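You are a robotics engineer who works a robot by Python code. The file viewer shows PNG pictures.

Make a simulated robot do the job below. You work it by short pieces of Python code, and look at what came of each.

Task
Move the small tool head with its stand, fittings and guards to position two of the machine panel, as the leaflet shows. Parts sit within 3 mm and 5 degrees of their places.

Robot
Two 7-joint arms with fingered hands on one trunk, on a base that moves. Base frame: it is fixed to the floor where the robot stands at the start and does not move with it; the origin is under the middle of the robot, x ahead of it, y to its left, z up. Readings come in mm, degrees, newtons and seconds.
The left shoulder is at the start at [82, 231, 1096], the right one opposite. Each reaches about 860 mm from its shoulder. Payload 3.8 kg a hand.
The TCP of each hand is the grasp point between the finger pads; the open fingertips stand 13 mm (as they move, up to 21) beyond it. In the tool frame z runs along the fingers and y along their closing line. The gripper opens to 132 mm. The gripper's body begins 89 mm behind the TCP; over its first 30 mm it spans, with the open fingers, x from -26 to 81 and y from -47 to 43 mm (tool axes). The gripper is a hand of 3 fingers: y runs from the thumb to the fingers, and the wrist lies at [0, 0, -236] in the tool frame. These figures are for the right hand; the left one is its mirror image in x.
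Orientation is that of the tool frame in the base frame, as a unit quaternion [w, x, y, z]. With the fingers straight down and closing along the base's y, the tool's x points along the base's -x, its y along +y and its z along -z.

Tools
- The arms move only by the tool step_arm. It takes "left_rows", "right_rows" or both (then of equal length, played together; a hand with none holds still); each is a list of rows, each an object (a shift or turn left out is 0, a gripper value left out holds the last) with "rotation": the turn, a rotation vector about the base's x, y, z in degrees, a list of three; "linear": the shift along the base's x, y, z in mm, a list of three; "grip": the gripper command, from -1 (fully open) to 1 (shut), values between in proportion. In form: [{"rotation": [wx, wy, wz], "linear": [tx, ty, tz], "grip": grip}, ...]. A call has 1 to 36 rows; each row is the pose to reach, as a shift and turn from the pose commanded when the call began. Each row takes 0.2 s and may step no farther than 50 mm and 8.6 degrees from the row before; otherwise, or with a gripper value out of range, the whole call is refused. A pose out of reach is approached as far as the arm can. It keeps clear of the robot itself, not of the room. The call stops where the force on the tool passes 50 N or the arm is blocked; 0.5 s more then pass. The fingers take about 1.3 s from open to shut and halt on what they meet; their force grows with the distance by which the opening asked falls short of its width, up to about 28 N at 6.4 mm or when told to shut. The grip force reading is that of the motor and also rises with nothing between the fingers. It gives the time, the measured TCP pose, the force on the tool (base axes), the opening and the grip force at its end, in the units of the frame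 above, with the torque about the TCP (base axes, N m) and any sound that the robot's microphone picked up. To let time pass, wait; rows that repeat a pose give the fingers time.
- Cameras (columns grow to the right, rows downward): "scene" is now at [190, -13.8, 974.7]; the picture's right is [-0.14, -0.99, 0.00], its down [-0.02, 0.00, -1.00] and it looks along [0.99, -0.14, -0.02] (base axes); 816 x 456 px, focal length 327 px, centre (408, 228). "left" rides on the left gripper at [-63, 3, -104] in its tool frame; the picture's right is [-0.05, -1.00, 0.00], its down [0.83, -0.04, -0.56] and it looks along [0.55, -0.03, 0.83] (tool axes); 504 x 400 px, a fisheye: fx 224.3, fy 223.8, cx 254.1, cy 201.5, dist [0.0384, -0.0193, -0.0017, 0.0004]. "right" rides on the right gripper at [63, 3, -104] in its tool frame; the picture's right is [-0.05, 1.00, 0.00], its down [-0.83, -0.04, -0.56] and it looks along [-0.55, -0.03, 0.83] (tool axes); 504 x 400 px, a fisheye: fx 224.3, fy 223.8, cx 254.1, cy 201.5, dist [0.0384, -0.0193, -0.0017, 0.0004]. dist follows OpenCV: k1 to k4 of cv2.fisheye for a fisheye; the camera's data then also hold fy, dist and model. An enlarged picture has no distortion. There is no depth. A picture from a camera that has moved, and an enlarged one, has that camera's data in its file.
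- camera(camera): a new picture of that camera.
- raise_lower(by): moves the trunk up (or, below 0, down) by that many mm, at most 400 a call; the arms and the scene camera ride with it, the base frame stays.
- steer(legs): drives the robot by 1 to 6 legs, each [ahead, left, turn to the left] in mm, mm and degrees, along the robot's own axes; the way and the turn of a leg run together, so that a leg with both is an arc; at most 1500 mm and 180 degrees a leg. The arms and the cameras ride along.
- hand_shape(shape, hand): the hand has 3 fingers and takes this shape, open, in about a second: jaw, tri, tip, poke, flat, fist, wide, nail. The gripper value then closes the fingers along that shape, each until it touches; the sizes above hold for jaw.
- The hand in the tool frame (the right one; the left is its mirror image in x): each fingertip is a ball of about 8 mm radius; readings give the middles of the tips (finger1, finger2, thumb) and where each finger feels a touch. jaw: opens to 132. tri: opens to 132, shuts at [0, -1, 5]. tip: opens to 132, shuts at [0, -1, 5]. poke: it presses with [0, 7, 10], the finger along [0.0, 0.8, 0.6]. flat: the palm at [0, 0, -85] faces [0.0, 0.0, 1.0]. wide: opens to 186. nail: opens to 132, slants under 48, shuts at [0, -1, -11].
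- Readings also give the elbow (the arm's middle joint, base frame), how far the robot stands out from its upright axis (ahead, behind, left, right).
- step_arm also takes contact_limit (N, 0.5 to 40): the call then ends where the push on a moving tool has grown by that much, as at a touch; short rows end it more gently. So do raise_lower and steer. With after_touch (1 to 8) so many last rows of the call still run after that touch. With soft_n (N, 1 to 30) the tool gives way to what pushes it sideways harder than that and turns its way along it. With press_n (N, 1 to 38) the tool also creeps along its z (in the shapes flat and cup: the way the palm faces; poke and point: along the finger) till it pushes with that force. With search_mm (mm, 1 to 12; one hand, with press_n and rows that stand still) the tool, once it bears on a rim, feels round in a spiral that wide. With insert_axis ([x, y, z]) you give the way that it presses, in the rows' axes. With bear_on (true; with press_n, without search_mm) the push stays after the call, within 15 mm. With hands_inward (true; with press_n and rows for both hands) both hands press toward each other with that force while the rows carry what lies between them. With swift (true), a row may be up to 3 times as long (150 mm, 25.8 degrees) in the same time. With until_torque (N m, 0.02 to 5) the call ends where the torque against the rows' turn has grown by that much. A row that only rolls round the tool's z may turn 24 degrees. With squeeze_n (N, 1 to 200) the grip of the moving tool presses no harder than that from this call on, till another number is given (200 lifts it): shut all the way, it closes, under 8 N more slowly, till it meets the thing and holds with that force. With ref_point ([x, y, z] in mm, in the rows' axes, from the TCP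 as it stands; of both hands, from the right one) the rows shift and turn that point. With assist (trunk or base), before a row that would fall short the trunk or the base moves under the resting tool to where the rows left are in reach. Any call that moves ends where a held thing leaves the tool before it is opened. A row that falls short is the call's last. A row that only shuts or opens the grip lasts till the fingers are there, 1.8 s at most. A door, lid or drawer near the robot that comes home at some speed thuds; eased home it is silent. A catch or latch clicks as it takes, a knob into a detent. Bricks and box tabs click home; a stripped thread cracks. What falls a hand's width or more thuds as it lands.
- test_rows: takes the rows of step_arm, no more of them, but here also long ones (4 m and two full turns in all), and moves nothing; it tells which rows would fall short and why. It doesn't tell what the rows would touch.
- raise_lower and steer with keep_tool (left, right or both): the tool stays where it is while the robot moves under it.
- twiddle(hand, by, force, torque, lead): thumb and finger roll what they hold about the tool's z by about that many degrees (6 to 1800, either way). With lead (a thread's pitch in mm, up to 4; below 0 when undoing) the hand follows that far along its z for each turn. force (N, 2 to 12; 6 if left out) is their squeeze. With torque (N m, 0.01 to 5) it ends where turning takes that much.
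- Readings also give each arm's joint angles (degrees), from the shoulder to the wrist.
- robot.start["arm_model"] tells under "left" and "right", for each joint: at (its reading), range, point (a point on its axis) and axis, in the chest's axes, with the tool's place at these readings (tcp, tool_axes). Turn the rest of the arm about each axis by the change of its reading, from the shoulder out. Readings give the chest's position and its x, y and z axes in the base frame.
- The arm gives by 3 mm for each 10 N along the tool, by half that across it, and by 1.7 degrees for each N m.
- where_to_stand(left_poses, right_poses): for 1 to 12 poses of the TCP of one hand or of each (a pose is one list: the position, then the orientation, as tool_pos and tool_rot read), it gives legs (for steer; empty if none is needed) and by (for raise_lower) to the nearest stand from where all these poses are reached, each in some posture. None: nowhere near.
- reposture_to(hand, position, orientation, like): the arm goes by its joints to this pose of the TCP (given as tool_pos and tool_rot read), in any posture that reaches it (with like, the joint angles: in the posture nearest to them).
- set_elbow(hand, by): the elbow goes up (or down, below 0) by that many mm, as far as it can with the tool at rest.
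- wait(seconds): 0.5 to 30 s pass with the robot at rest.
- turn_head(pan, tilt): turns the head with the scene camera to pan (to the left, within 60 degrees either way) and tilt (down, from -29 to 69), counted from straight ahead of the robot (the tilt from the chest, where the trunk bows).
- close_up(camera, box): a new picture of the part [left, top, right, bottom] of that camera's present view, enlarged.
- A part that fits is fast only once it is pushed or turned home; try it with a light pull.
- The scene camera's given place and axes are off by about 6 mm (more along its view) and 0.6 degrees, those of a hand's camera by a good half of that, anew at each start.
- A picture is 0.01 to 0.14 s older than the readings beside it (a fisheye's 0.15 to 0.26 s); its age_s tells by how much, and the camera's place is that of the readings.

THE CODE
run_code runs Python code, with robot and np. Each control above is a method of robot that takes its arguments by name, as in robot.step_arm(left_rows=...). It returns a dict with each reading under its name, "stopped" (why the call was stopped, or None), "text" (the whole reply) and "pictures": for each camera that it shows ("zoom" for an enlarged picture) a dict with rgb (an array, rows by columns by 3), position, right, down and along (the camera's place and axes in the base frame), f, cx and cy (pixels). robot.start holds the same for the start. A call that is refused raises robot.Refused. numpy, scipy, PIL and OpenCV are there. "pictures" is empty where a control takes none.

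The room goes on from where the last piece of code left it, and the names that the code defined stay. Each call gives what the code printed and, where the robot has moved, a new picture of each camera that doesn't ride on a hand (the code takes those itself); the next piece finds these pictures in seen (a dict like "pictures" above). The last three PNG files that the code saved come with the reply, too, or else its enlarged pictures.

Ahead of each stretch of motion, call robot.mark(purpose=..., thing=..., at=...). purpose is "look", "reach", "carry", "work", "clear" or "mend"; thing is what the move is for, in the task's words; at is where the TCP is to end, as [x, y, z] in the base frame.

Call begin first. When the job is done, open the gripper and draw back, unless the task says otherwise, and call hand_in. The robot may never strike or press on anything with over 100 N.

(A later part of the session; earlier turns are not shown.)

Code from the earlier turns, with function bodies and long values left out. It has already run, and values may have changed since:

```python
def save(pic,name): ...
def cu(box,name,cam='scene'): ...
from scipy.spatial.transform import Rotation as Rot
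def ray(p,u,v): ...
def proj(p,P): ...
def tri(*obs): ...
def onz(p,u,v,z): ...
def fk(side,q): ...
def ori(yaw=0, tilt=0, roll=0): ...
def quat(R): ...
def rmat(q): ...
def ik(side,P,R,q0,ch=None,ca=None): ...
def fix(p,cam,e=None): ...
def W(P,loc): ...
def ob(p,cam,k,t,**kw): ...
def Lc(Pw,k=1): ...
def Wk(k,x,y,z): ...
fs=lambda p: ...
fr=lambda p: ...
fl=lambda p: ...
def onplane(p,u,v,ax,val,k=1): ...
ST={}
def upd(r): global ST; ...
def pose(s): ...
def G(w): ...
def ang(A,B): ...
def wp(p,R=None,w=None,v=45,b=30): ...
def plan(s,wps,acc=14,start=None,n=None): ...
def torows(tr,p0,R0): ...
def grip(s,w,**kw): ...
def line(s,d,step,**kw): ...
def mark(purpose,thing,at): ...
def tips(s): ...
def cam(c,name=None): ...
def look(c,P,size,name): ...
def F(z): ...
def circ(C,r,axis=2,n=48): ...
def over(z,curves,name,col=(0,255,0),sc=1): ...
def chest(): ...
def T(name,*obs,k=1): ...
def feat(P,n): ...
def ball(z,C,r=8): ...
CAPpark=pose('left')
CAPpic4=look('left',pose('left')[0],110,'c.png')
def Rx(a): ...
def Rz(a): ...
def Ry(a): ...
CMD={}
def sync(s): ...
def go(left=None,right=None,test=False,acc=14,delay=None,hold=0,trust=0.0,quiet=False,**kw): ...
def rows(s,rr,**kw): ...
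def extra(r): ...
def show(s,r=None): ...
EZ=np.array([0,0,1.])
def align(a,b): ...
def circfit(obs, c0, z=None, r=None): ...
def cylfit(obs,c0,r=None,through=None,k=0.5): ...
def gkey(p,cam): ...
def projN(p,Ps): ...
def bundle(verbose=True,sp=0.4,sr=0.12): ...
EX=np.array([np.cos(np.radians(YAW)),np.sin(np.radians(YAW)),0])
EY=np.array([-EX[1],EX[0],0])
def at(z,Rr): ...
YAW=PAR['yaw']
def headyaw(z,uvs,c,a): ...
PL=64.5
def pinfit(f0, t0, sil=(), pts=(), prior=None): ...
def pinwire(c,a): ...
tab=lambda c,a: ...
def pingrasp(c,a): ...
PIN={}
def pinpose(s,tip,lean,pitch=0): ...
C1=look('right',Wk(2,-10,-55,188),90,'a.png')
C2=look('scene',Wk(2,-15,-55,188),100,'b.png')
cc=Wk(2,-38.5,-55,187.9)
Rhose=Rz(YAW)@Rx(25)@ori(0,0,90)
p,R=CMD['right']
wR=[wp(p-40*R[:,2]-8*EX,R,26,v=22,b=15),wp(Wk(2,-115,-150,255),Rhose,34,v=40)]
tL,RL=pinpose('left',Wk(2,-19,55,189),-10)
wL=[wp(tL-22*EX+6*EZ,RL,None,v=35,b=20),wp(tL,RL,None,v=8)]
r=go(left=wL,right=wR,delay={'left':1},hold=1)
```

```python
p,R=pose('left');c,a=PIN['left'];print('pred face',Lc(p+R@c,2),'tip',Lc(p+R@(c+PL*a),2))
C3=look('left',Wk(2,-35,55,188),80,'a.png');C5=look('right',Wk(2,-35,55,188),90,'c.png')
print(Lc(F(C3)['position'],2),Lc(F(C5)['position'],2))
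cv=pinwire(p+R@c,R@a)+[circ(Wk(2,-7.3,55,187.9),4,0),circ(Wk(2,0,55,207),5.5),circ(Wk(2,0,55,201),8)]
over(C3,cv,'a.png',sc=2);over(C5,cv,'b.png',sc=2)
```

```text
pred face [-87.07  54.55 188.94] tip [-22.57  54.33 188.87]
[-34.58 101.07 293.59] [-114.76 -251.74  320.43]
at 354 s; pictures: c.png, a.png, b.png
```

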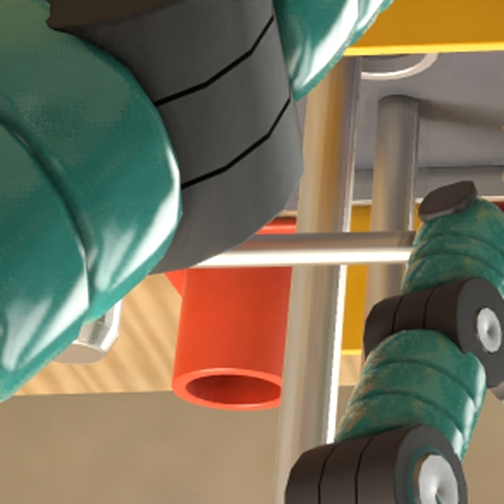

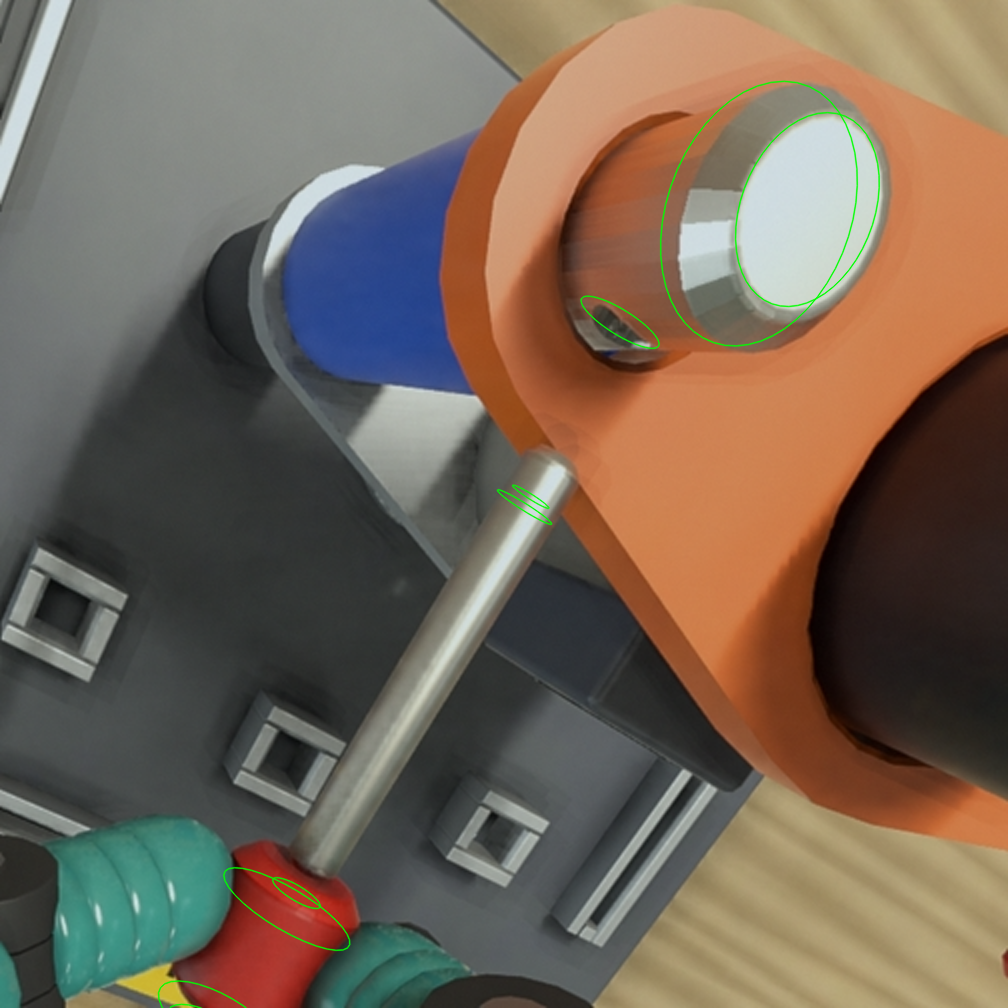

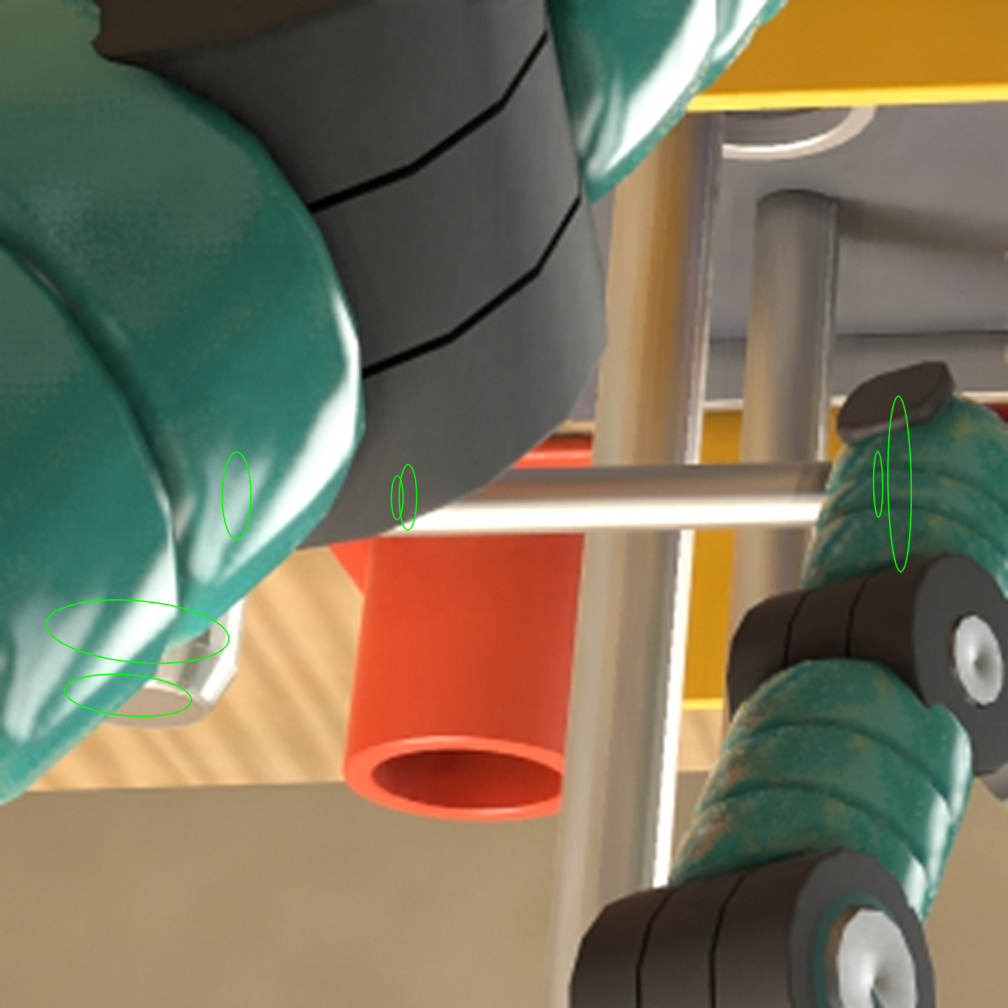

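```python
h=lambda *uv:[(u/2,v/2) for u,v in uv]
cc,aa=pinfit(p+R@c,p+R@(c+PL*a),sil=[(C3,h((516,468),(574,492),(296,840),(344,862)),3),(C5,h((560,467),(560,533),(800,462),(800,525)),3)],pts=[(C3,(276,228),PL)])
print(Lc(cc,2),Lc(cc+PL*aa,2))
print('hole',onplane(F(C3),306,165,0,-7.3,k=2), 'col top',onplane(F(C3),404.5,105,2,207,k=2))
r=robot.camera(camera='left');print([k for k in r.keys()]);print(r.get('left_tool_pos'),CMD['left'][0])
```

```text
face [ 637.36 -173.54 1003.77] tip [ 701.84 -175.22 1003.83] yaw -0.5 pitch 0.0 res [-0.3  0.1 -0.2 -0.2  0.   0.  -0.1 -0.1 -0.  -0.3  0.2]
[-83.42  55.04 189.43] [-18.92  54.42 189.48]
hole [ -7.3   53.93 184.73] col top [  0.2   55.04 207.  ]
['stopped', 'text', 'taken', 'pictures']
None [ 644.47 -176.18 1010.77]
at 354 s; pictures: none, as the robot has not moved
```

```python
p0,R0=CMD['left']
d1=8*EX+0.5*EY-0.9*EZ
pts=[d1*0.5,d1]+[d1+EX*s for s in np.linspace(0,37,10)[1:]]
mark('work','left red pin',p0+pts[-1])
r=rows('left',[{'linear':list(map(float,q))} for q in pts],contact_limit=5)
print(r['stopped'],Lc(pose('left')[0],2)-Lc(p0,2))
C3=look('left',Wk(2,-10,55,188),90,'a.png');C4=look('scene',Wk(2,-15,55,188),120,'b.png')
cv=pinwire(Wk(2,-38.5,55,187.9),EX)+[circ(Wk(2,0,55,207),5.5)]
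over(C3,cv,'a.png',sc=2)
```

```text
> left_touch: [[-9.4, 7.7, 5.5], [5.8, 1.9, 5.1], [-2.8, -6.2, 5.4]]
left t 356.2 pos [ 688.8 -177.5 1010.4] L1 [ -31.93 -248.07  196.05] L2y 51.93 F [-0.6, -0.2, -0.2] T [0.01, 0.0, 0.02] w 5.6 gf 11.7 tips [[-11.9, 11.6, 5.2], [12.1, 4.9, 3.5], [0.3, -12.2, 2.6]] q [114, 38, -91, 92, -74, 66, 10] chest [207.5, -143.5, 1178.3]
None [44.34 -0.59 -0.37]
at 356 s; pictures: scene, b.png, a.png
```

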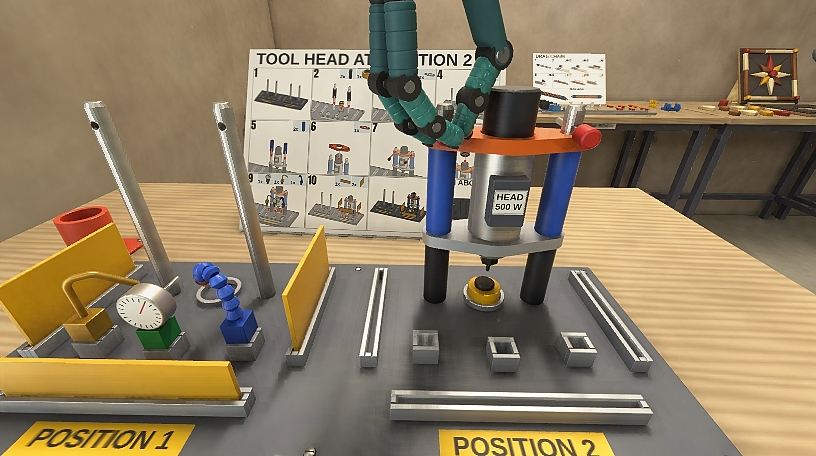

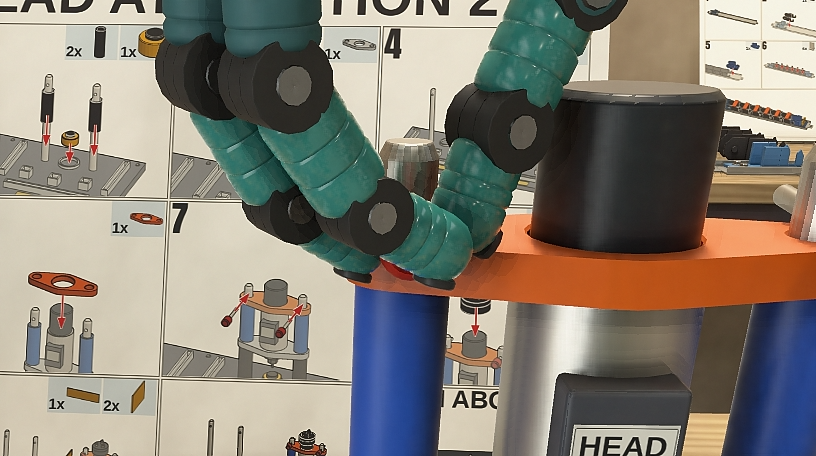

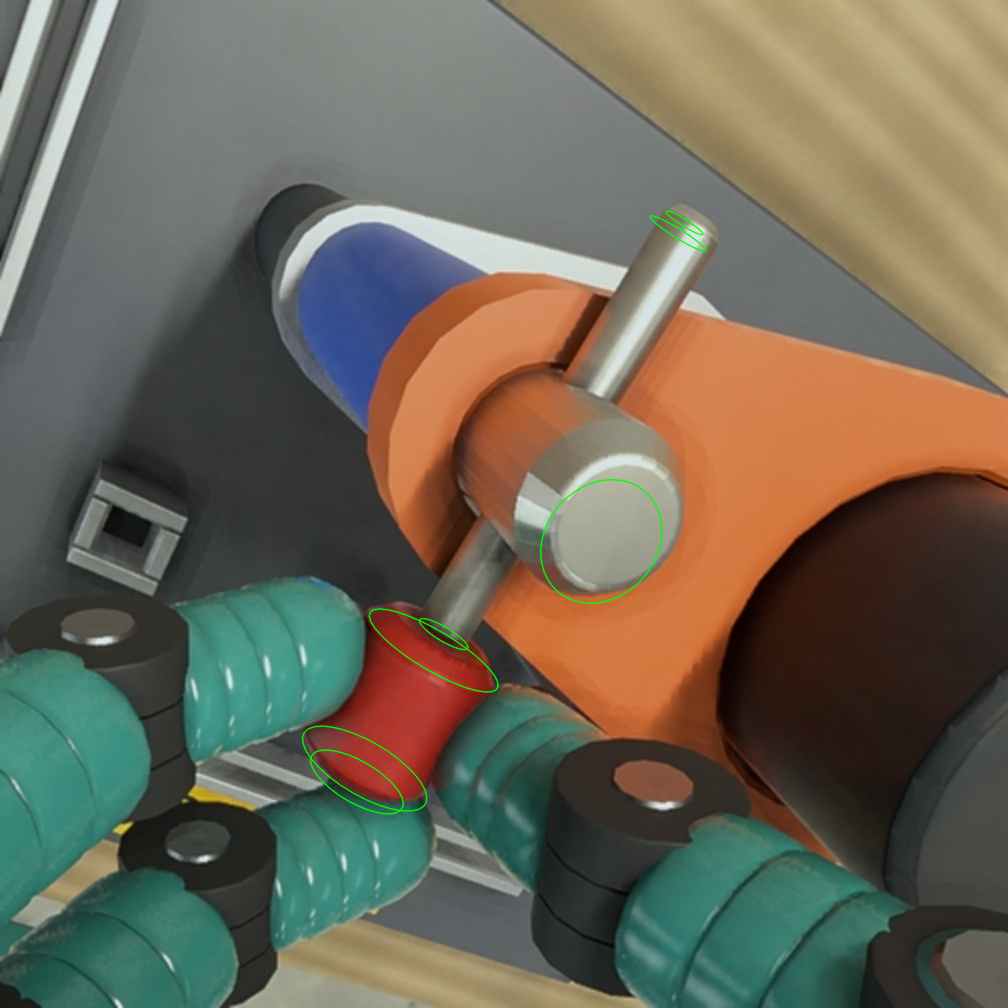

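```python
p,R=CMD['left']
pc,Rcp=CAPpark
print(pc)
wL=[wp(p-45*R[:,2]-14*EX,R,24,v=22,b=20),wp(np.array([610,150,1030.]),Rz(-20)@Rcp,50,v=48,b=90),wp(pc+[0,0,110],Rcp,76,v=48,b=40),wp(pc+[0,0,52],Rcp,78,v=25)]
go(left=wL,test=True)
mark('clear','left red pin',wL[0]['p'] if isinstance(wL[0],dict) else p-45*R[:,2])
r=grip('left',24)
print(r['left_ft_force'])
mark('reach','cap',pc)
r=go(left=wL)
```

```text
[598.  400.  818.3]
20 rows: every row is in reach
left fingertips at the last pose, as now bent (base frame): [[585.0, 413.0, 866.0], [592.0, 389.0, 866.0], [609.0, 400.0, 867.0]]
left t 357.5 pos [ 688.8 -177.3 1010.2] L1 [ -31.93 -247.87  195.85] L2y 52.13 F [0.5, 0.1, 1.4] T [-0.04, 0.0, -0.02] w 25.1 gf 0.0 tips [[-12.4, 19.8, 5.4], [11.5, 18.6, 5.2], [-0.5, -20.6, 4.2]] q [114, 38, -91, 92, -74, 66, 10] chest [207.5, -143.4, 1178.3]
[0.5, 0.1, 1.4]
left t 361.8 pos [596.4 401.2 870. ] L1 [-133.81  329.03   55.65] L2y 629.03 F [-0.5, 0.5, 0.1] T [0.02, -0.01, 0.01] w 76.6 gf 0.1 tips [[-12.0, 46.0, 5.3], [12.4, 45.6, 5.7], [0.4, -48.3, 4.5]] q [93, 97, -115, 92, -73, 57, 4] chest [205.8, -144.6, 1178.6]
   err [-1.6  1.2 -0.3] [ 0.16  0.16 -0.16] rows 20
at 362 s; pictures: scene
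```

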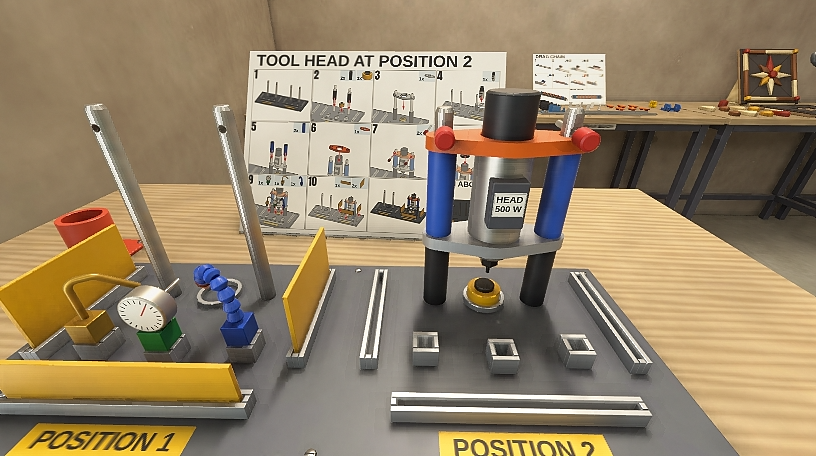

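```python
r=robot.hand_shape(shape='jaw',hand='left');upd(r);show('left')
cam('left','c.png')
C6=look('left',np.array([598,398,822.]),110,'a.png')
cv=[circ(np.array([598,398,z]),28) for z in (800,825.7)]
for (x,y) in ((14,0),(-6.4,12.3),(-6.5,-12)): cv.append(circ(np.array([598,398,838.5])+x*EX+y*EY,4))
over(C6,cv,'b.png',sc=2)
```

```text
left t 362.7 pos [596.4 401.  870.5] L1 [-133.81  328.83   56.15] L2y 628.83 F [0.5, 0.1, 0.3] T [-0.04, -0.01, 0.01] w 130.7 gf 0.0 tips [[-12.2, 73.3, 5.5], [12.3, 73.0, 5.0], [0.0, -73.8, 4.3]] q [93, 97, -115, 92, -73, 57, 4] chest [205.7, -144.6, 1178.6]
at 363 s; pictures: scene, c.png, a.png, b.png
```

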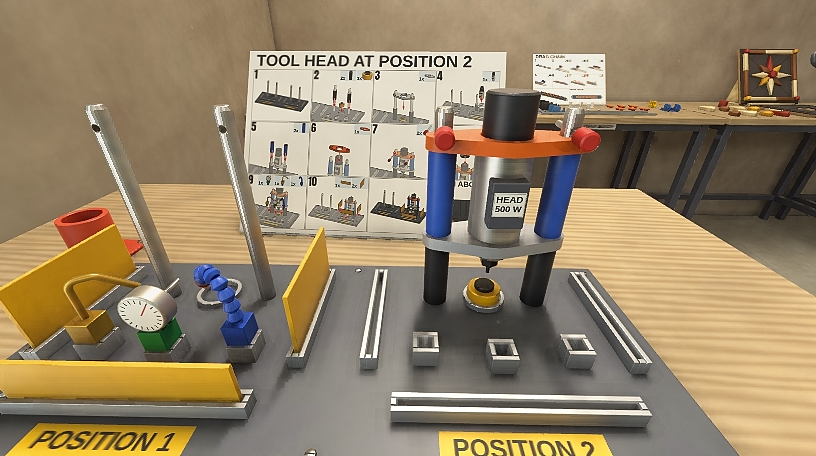

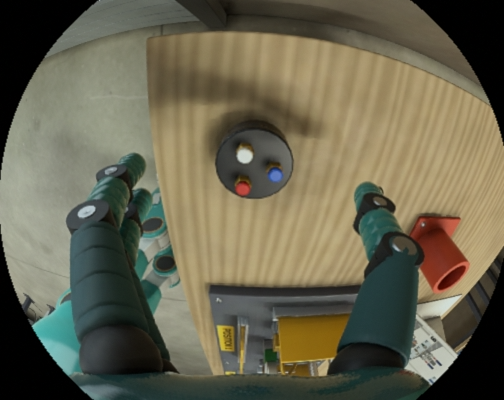

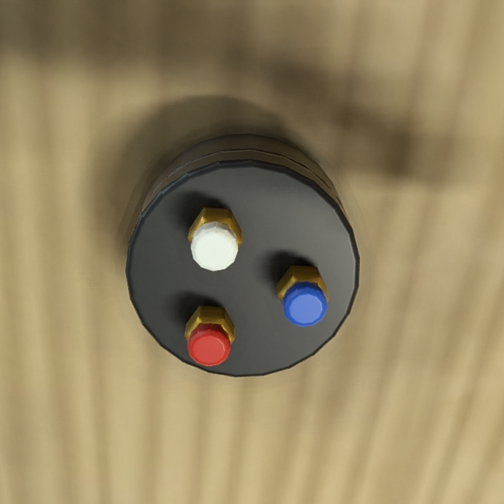

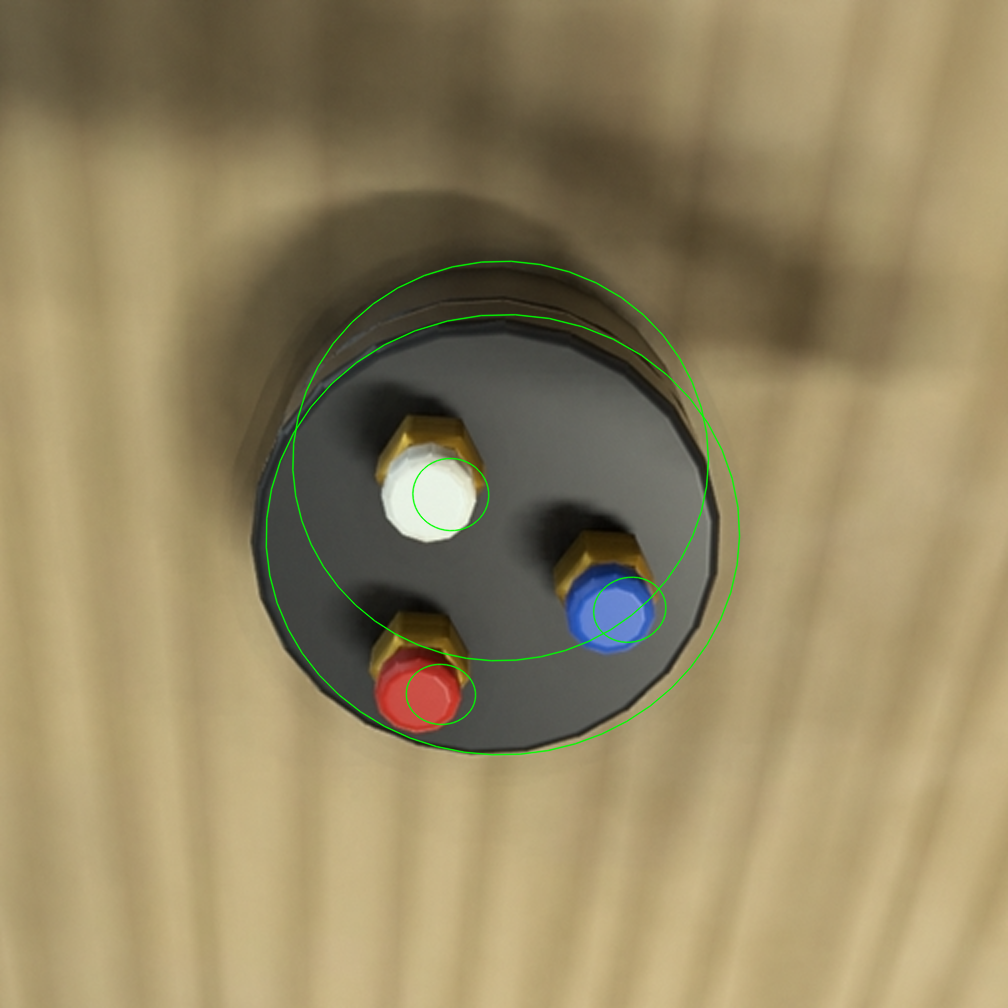

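```python
P3=[onz(F(C6),u/2,v/2,838.5) for u,v in ((609,611),(427,497),(417,696))]
cen=np.mean(P3,0)-0.37*EX;print(cen,[np.degrees(np.arctan2(*(q-cen)[[1,0]]))-YAW for q in P3])
sync('left')
pg=np.array([cen[0]+0.5,cen[1],818.8])
mark('reach','cap',pg)
r=go(left=[wp(pg+[0,0,22],Rcp,80,v=10,b=5),wp(pg,Rcp,76,v=8)],hold=1)
r=grip('left',0,squeeze_n=20)
print(r['left_ft_force'])
C7=look('left',pg,100,'a.png')
save(CAPpic4,'b.png')
```

```text
[595.48 397.85 838.5 ] [np.float64(-0.07179813597110585), np.float64(117.76737383147679), np.float64(-119.03827485191228)]
left t 364.8 pos [595.3 396.9 818.8] L1 [-134.84  324.72    4.45] L2y 624.72 F [-0.1, 0.2, -0.2] T [0.0, -0.02, 0.02] w 70.9 gf 0.0 tips [[-11.8, 43.2, 5.0], [12.4, 42.2, 4.8], [0.6, -44.8, 3.8]] q [86, 92, -116, 89, -72, 49, 4] chest [205.6, -144.6, 1178.7]
   err [-0.68 -0.95  0.  ] [-0.48  0.17  0.33] rows 8
  > left_touch: [[-9.9, 25.9, 4.9], [10.6, 26.6, 4.4], [-0.2, -27.1, 4.1]]
left t 366.3 pos [595.4 397.  818.8] L1 [-134.74  324.82    4.45] L2y 624.82 F [1.0, -0.1, -0.1] T [-0.02, 0.02, -0.01] w 49.0 gf 20.1 tips [[-11.7, 32.1, 4.8], [11.6, 32.1, 5.6], [-0.4, -33.6, 4.3]] q [86, 92, -116, 89, -72, 49, 4] chest [205.8, -144.5, 1178.6]
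[1.0, -0.1, -0.1]
at 366 s; pictures: scene, a.png, b.png
```

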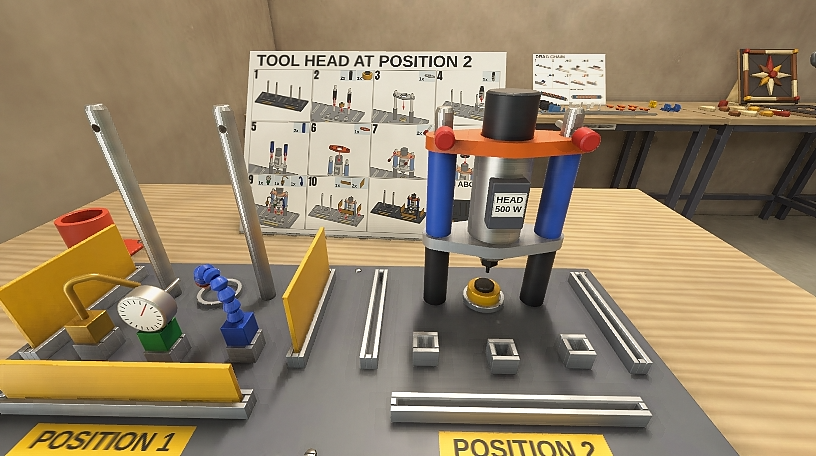

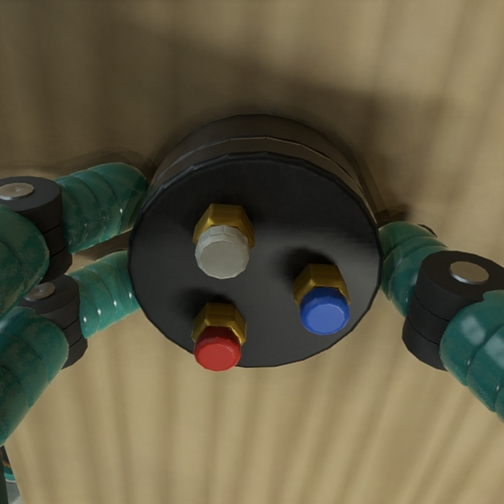

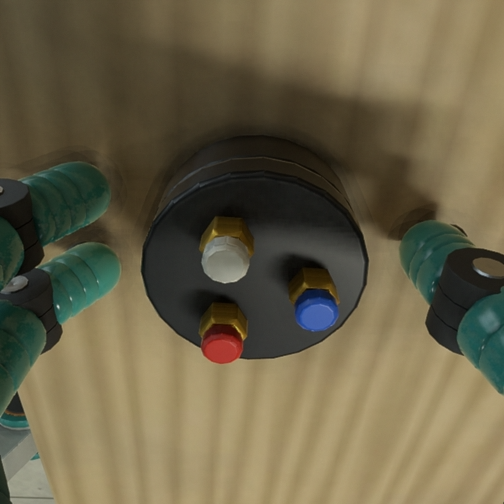

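```python
p,R=pose('left')
P3=[onz(F(C7),u,v,838.5) for u,v in ((325,314),(221,256),(217,352))]
cen=np.mean(P3,0)-0.37*EX;print(cen,[np.degrees(np.arctan2(*(q-cen)[[1,0]]))-YAW for q in P3])
capT=R.T@(np.array([cen[0],cen[1],800.])-p);print('cap bottom centre in tool',capT)
ph=Wk(2,0,0,231.5)-Rcp@capT
wL=[wp(CMD['left'][0]+[0,0,70],Rcp,None,v=30,b=40),wp(np.array([620,230,1075.]),Rcp,None,v=48,b=100),wp(ph+[-20,70,16],Rcp,None,v=48,b=40),wp(ph+[0,0,8],Rcp,None,v=20,b=6),wp(ph,Rcp,None,v=6)]
go(left=wL,test=True)
```

```text
[595.94 398.31 838.5 ] [np.float64(-0.8689239533486061), np.float64(118.60397003195104), np.float64(-119.93431969892424)]
cap bottom centre in tool [-1.37 -0.63 18.79]
23 rows: every row is in reach
left fingertips at the last pose, as now bent (base frame): [[688.0, -219.0, 1060.0], [687.0, -243.0, 1060.0], [753.0, -232.0, 1060.0]]
at 366 s; pictures: scene
```

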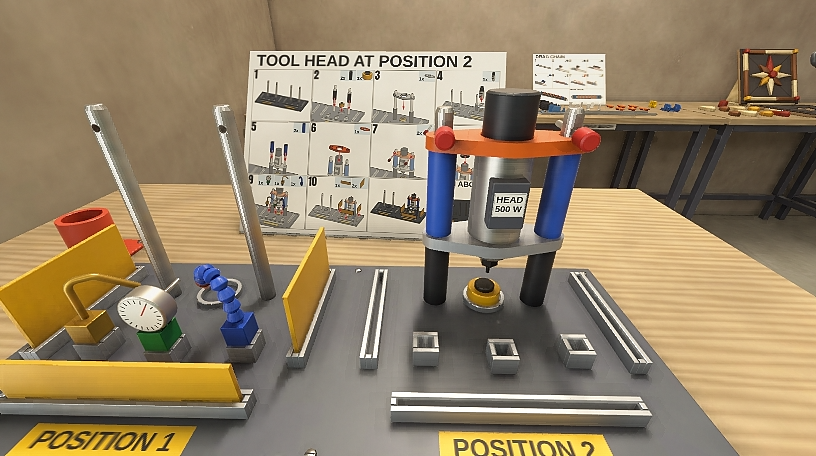

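```python
mark('carry','cap',ph-[0,0,27])
r=go(left=wL,hold=1)
C8=look('scene',Wk(2,0,0,228),100,'a.png');C9=look('right',Wk(2,0,0,228),110,'b.png');C10=look('left',Wk(2,0,0,228),130,'c.png')
print(Lc(F(C9)['position'],2))
```

```text
> left_touch: [[-10.2, 27.9, 4.4], [9.3, 26.0, 4.8], [0.0, -27.4, 4.4]]
left t 371.3 pos [ 719.6 -231.8 1064.4] L1 [  -0.24 -301.86  250.05] L2y -1.86 F [0.5, 0.9, -0.4] T [-0.01, 0.02, 0.04] w 48.0 gf 20.6 tips [[-11.7, 32.1, 4.8], [11.6, 32.1, 5.6], [-0.2, -32.2, 3.5]] q [122, 16, -94, 53, -59, 86, 57] chest [205.6, -144.6, 1178.7]
   err [ 0.33 -0.39 -0.23] [-0.48  0.17  0.33] rows 24
[-114.67 -251.34  320.53]
at 371 s; pictures: scene, a.png, b.png, c.png
```

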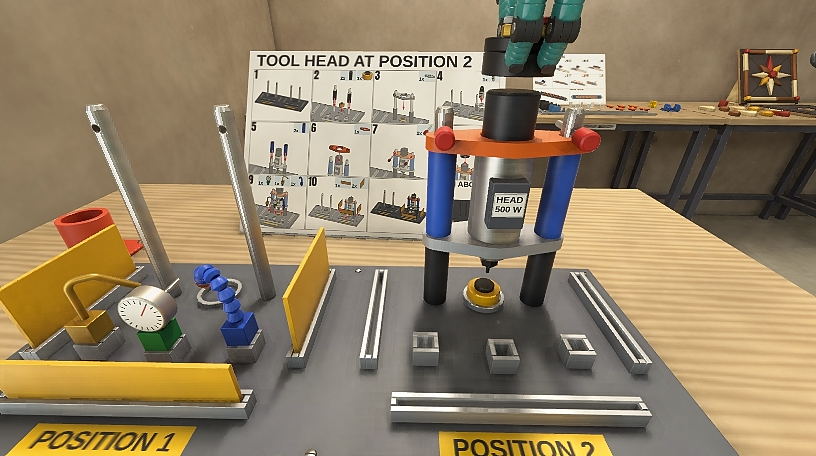

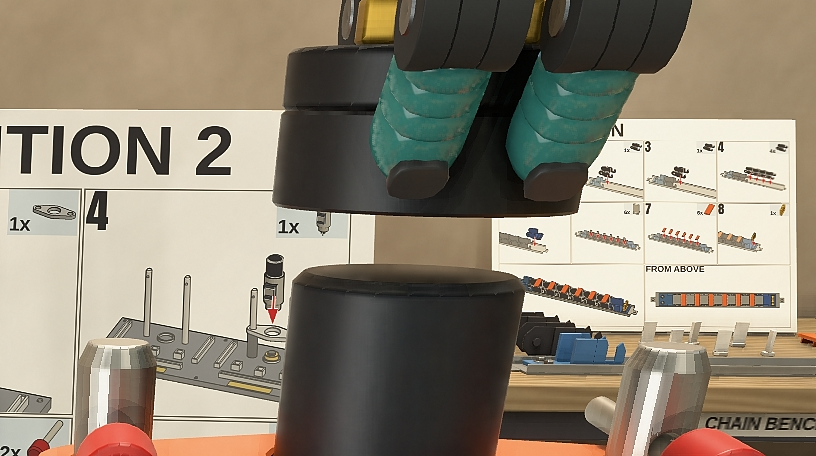

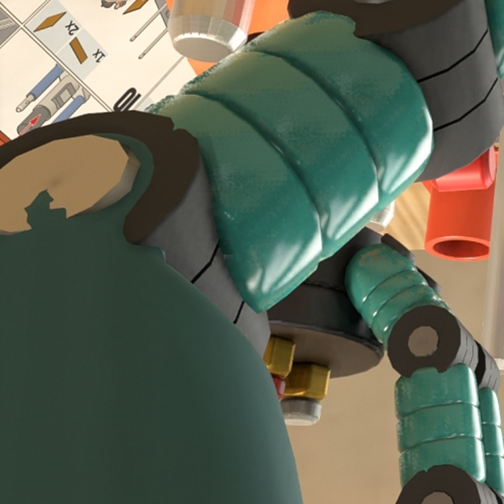

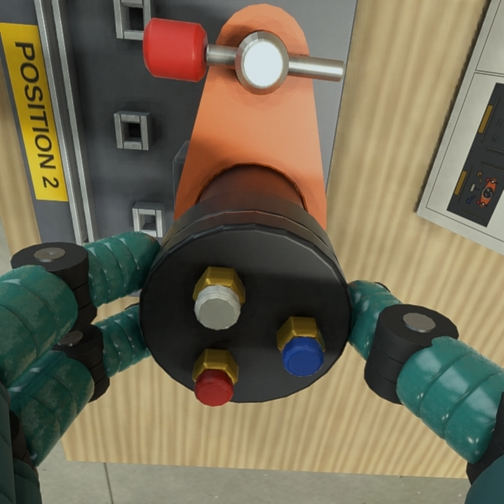

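```python
p,R=pose('left');cb=p+R@capT;print(Lc(cb,2))
C10=look('left',Wk(2,0,12,218),90,'c.png')
cv=[circ(Wk(2,0,0,z),22) for z in (183.7,219)]+[circ(cb+[0,0,z],28) for z in (0,24.7)]+[circ(Wk(2,0,55,207),5.5)]
over(C8,cv,'a.png',sc=2);over(C10,cv,'b.png',sc=2)
```

```text
[  0.28  -0.54 231.25]
at 371 s; pictures: c.png, a.png, b.png
```

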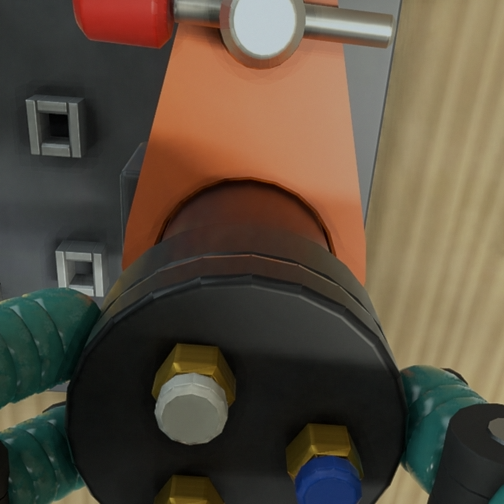

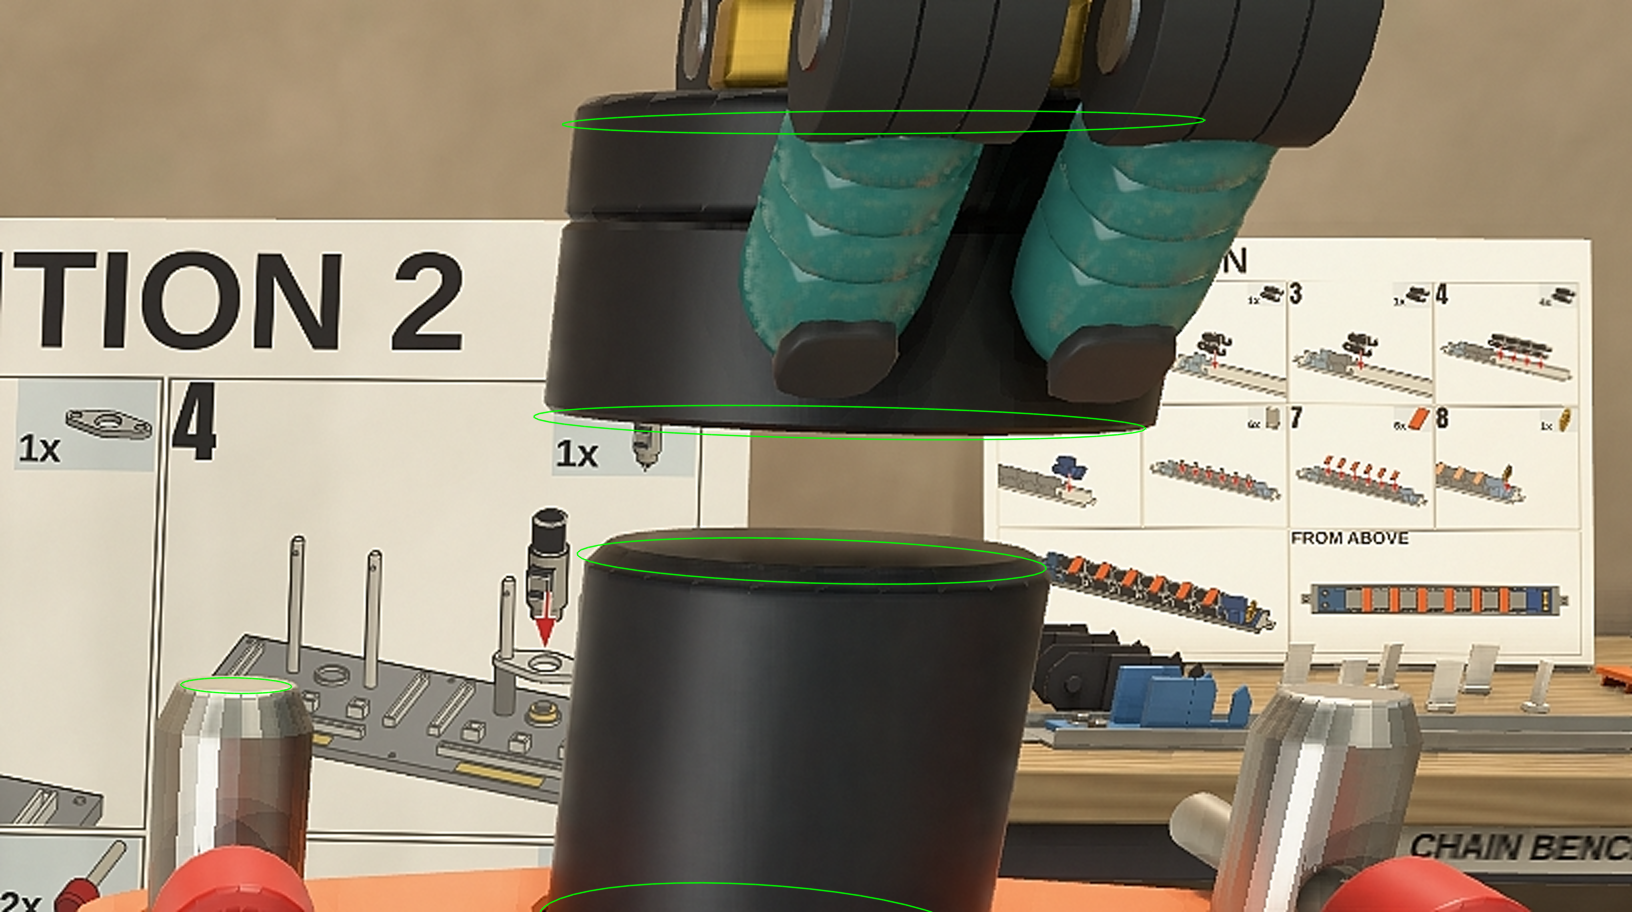

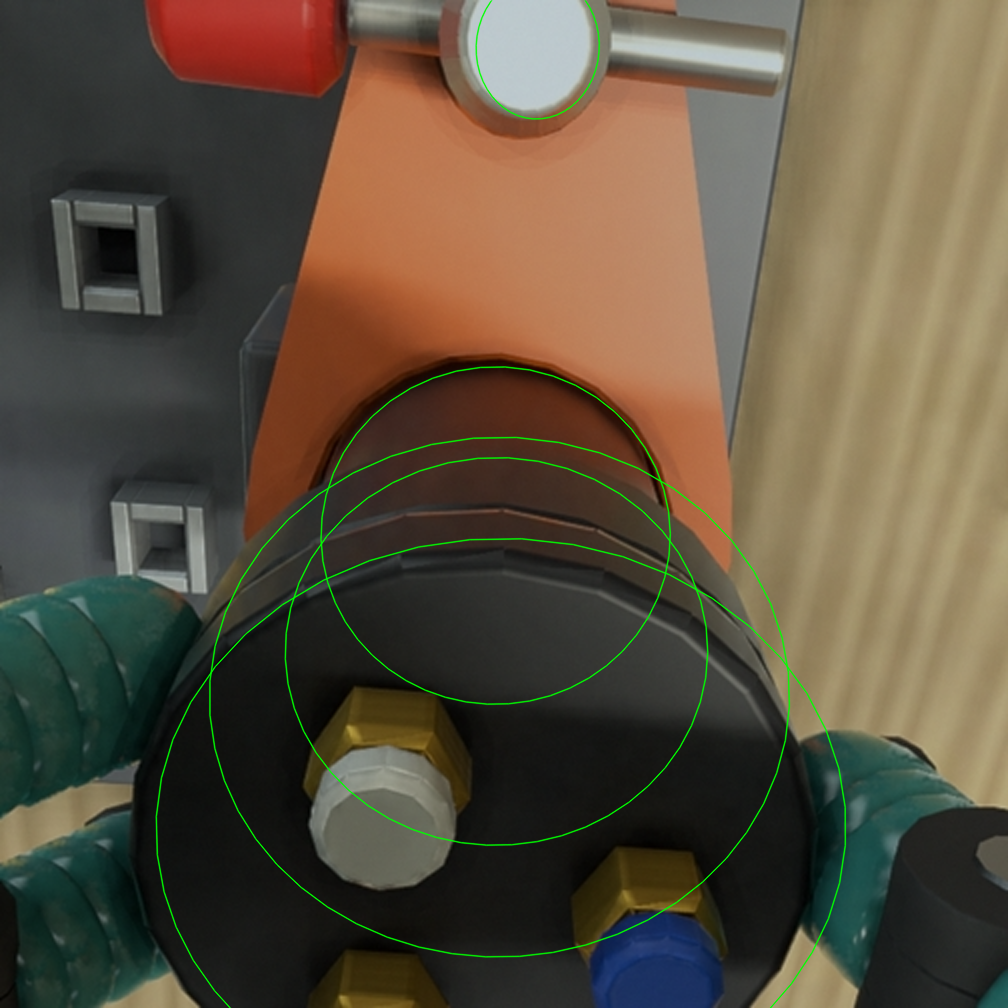

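```python
p0=CMD['left'][0].copy()
d1=1.4*EX+0.8*EY-7*EZ
pts=[d1*0.5,d1]+[d1-EZ*s for s in (3,6,9,12,15,17.5,19.5,21,22.5,24)]
mark('carry','cap',p0+d1-20*EZ)
r=rows('left',[{'linear':list(map(float,q))} for q in pts],contact_limit=5)
print(r['stopped'],Lc(pose('left')[0],2))
C8=look('scene',Wk(2,0,0,215),100,'a.png')
cv=[circ(Wk(2,0,0,z),28) for z in (204.3,230)]
over(C8,cv,'a.png',sc=2)
C10=look('left',Wk(2,0,0,228),100,'c.png')
```

```text
> left_touch: [[-9.3, 26.6, 5.1], [9.1, 26.1, 4.8], [-0.3, -26.9, 4.1]]
  > stopped in row 12 (left hand): the force on the tool changed by as much as was asked; the commanded pose now lies on the row's line, as far along as the tool got
  STOPPED
left t 374.4 pos [ 721.3 -232.6 1037.3] L1 [   1.47 -302.63  222.95] L2y -2.63 F [0.4, 0.0, 1.6] T [0.02, 0.03, 0.0] w 47.6 gf 20.2 tips [[-11.7, 32.1, 4.8], [12.3, 31.2, 5.1], [-0.2, -32.2, 3.5]] q [119, 16, -95, 55, -60, 83, 58] chest [205.5, -144.5, 1178.7]
stopped in row 12 (left hand): the force on the tool changed by as much as was asked; the commanded pose now lies on the row's line, as far along as the tool got [  1.47  -2.63 222.95]
at 374 s; pictures: scene, a.png, c.png
```

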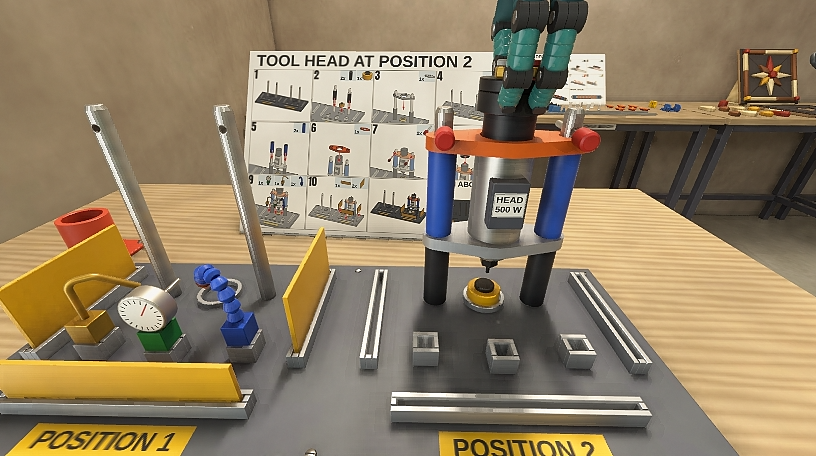

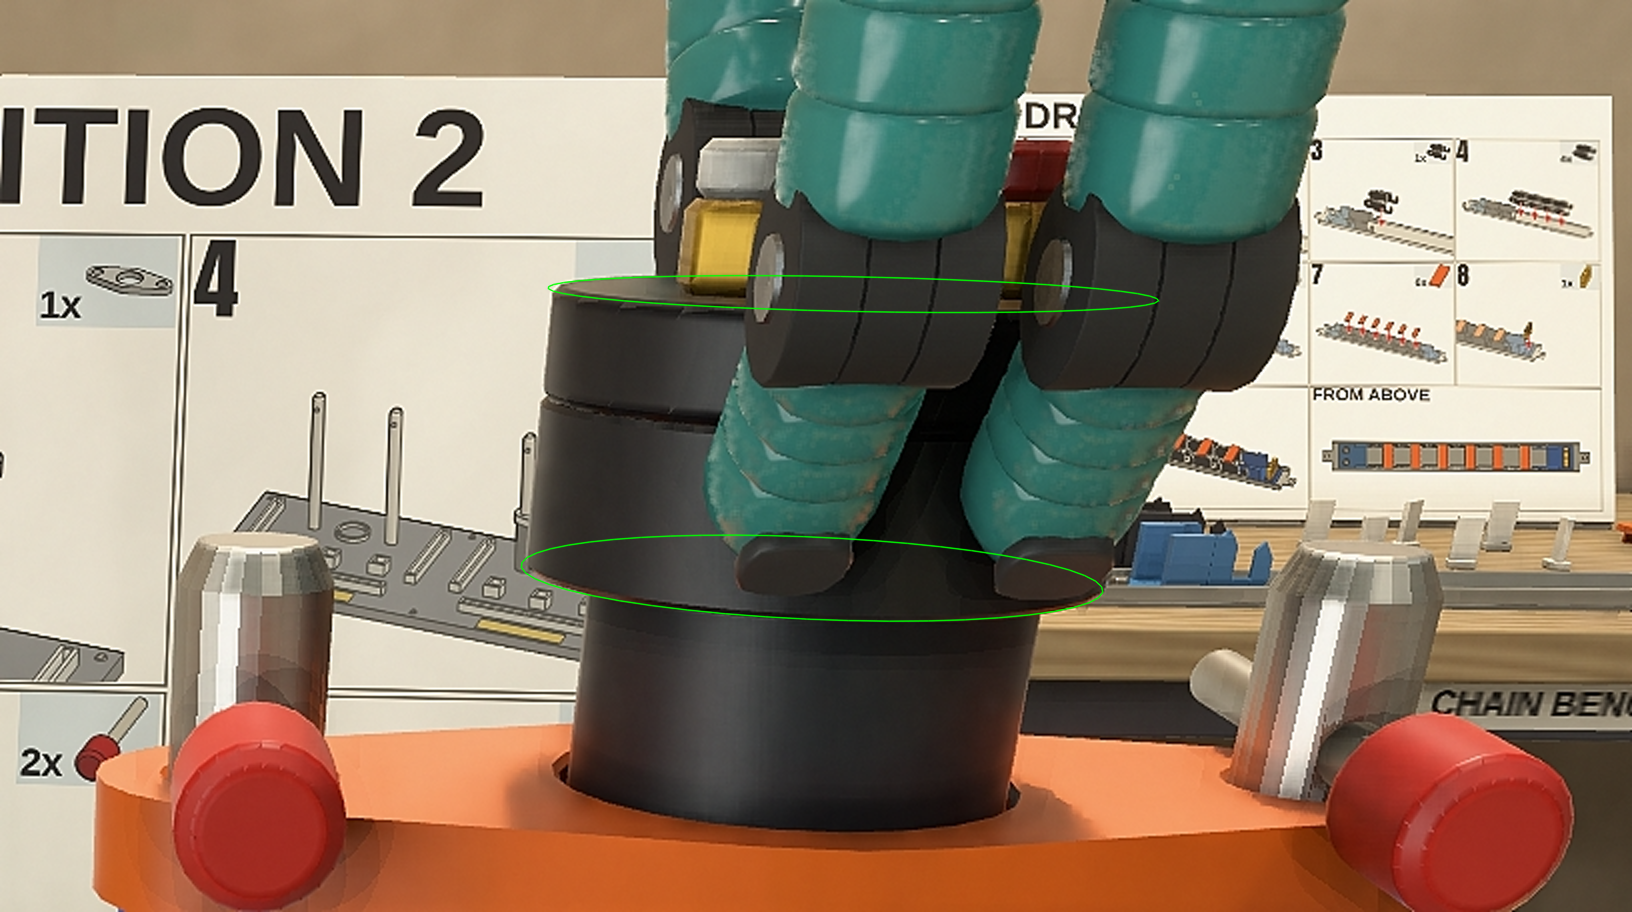

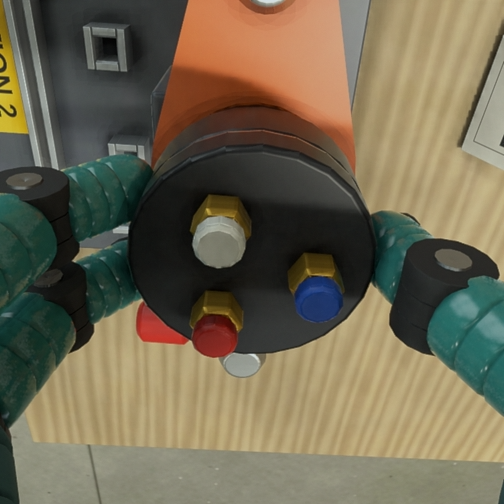

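```python
P3=[onz(F(C10),u,v,Wk(2,0,0,242.8)[2]) for u,v in ((319,302),(218,246),(214,339))]
cen=np.mean(P3,0)-0.37*EX;print(Lc(cen,2),[round(np.degrees(np.arctan2(*(q-cen)[[1,0]]))-YAW,1) for q in P3])
def intool(z,u,v,p,R,x):
    o,d=ray(F(z),u,v);a=R.T@(o-p);b=R.T@d;return a+b*(x-a[0])/b[0]
pp=np.array([688.8,-177.5,1010.4])
for nm,u,v,x in (('dist',382,216,23),('mid',292,88,23),('thumb dist',523,131,11),('nail',432,283,12)):
    print(nm,intool(C4,u,v,pp,RL,x))
p,R=pose('left')
C11=look('right',p+[0,0,60],260,'a.png');cam('scene','b.png')
C12=look('scene',Wk(1,-75,0,45),230,'c.png')
```

```text
[ -1.02  -0.96 242.8 ] [np.float64(-0.6), np.float64(118.4), np.float64(-120.1)]
dist [ 23.    25.07 -10.36]
mid [ 23.    40.52 -39.16]
thumb dist [ 11.   -19.06 -14.42]
nail [12.    8.6  12.27]
at 374 s; pictures: a.png, b.png, c.png
```

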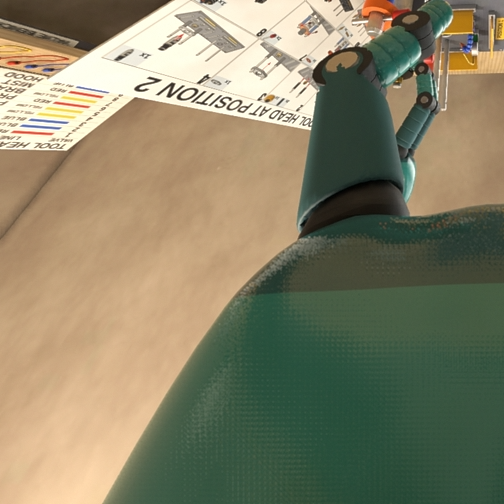

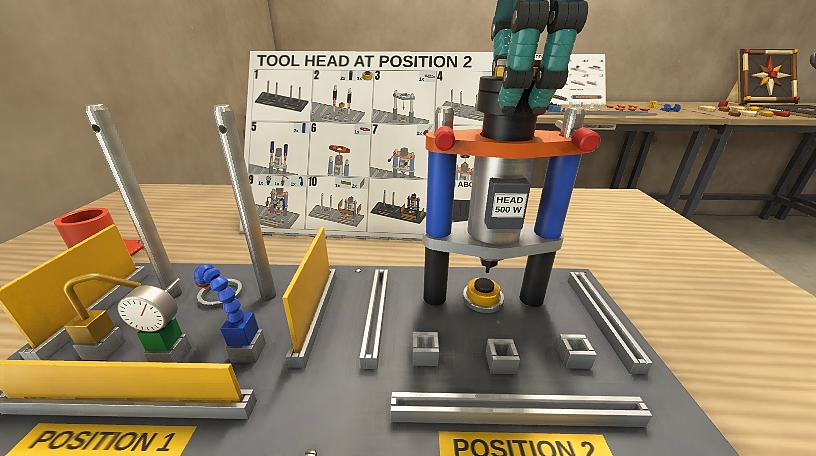

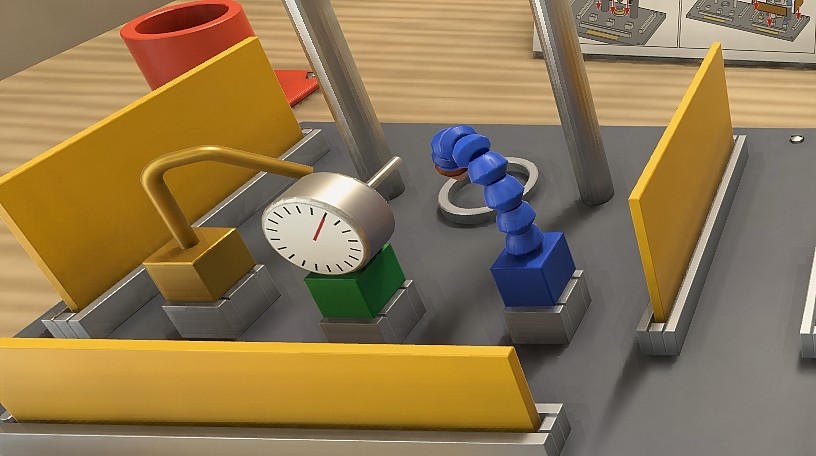

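```python
p,R=pose('left')
for nm,u,v,x in (('f dist',22,181,-23),('th dist',453,260,-11)):
    print(nm,intool(C10,u,v,p,R,x))
print(ST['left_fingertips'])
a=cam('left','a.png');b=cam('right','b.png')
from PIL import Image
for n,q in (('a.png',a),('b.png',b)): Image.fromarray(q['rgb']).resize((1008,800),Image.LANCZOS).save(n)
print(ST['right_fingertips'])
```

```text
f dist [-23.    45.34 -15.65]
th dist [-11.   -38.17 -16.53]
[[-11.7, 32.1, 4.8], [12.3, 31.2, 5.1], [-0.2, -32.2, 3.5]]
[[12.0, 25.0, 4.4], [-11.7, 25.5, 6.5], [0.0, -25.5, 3.9]]
at 374 s; pictures: a.png, b.png
```

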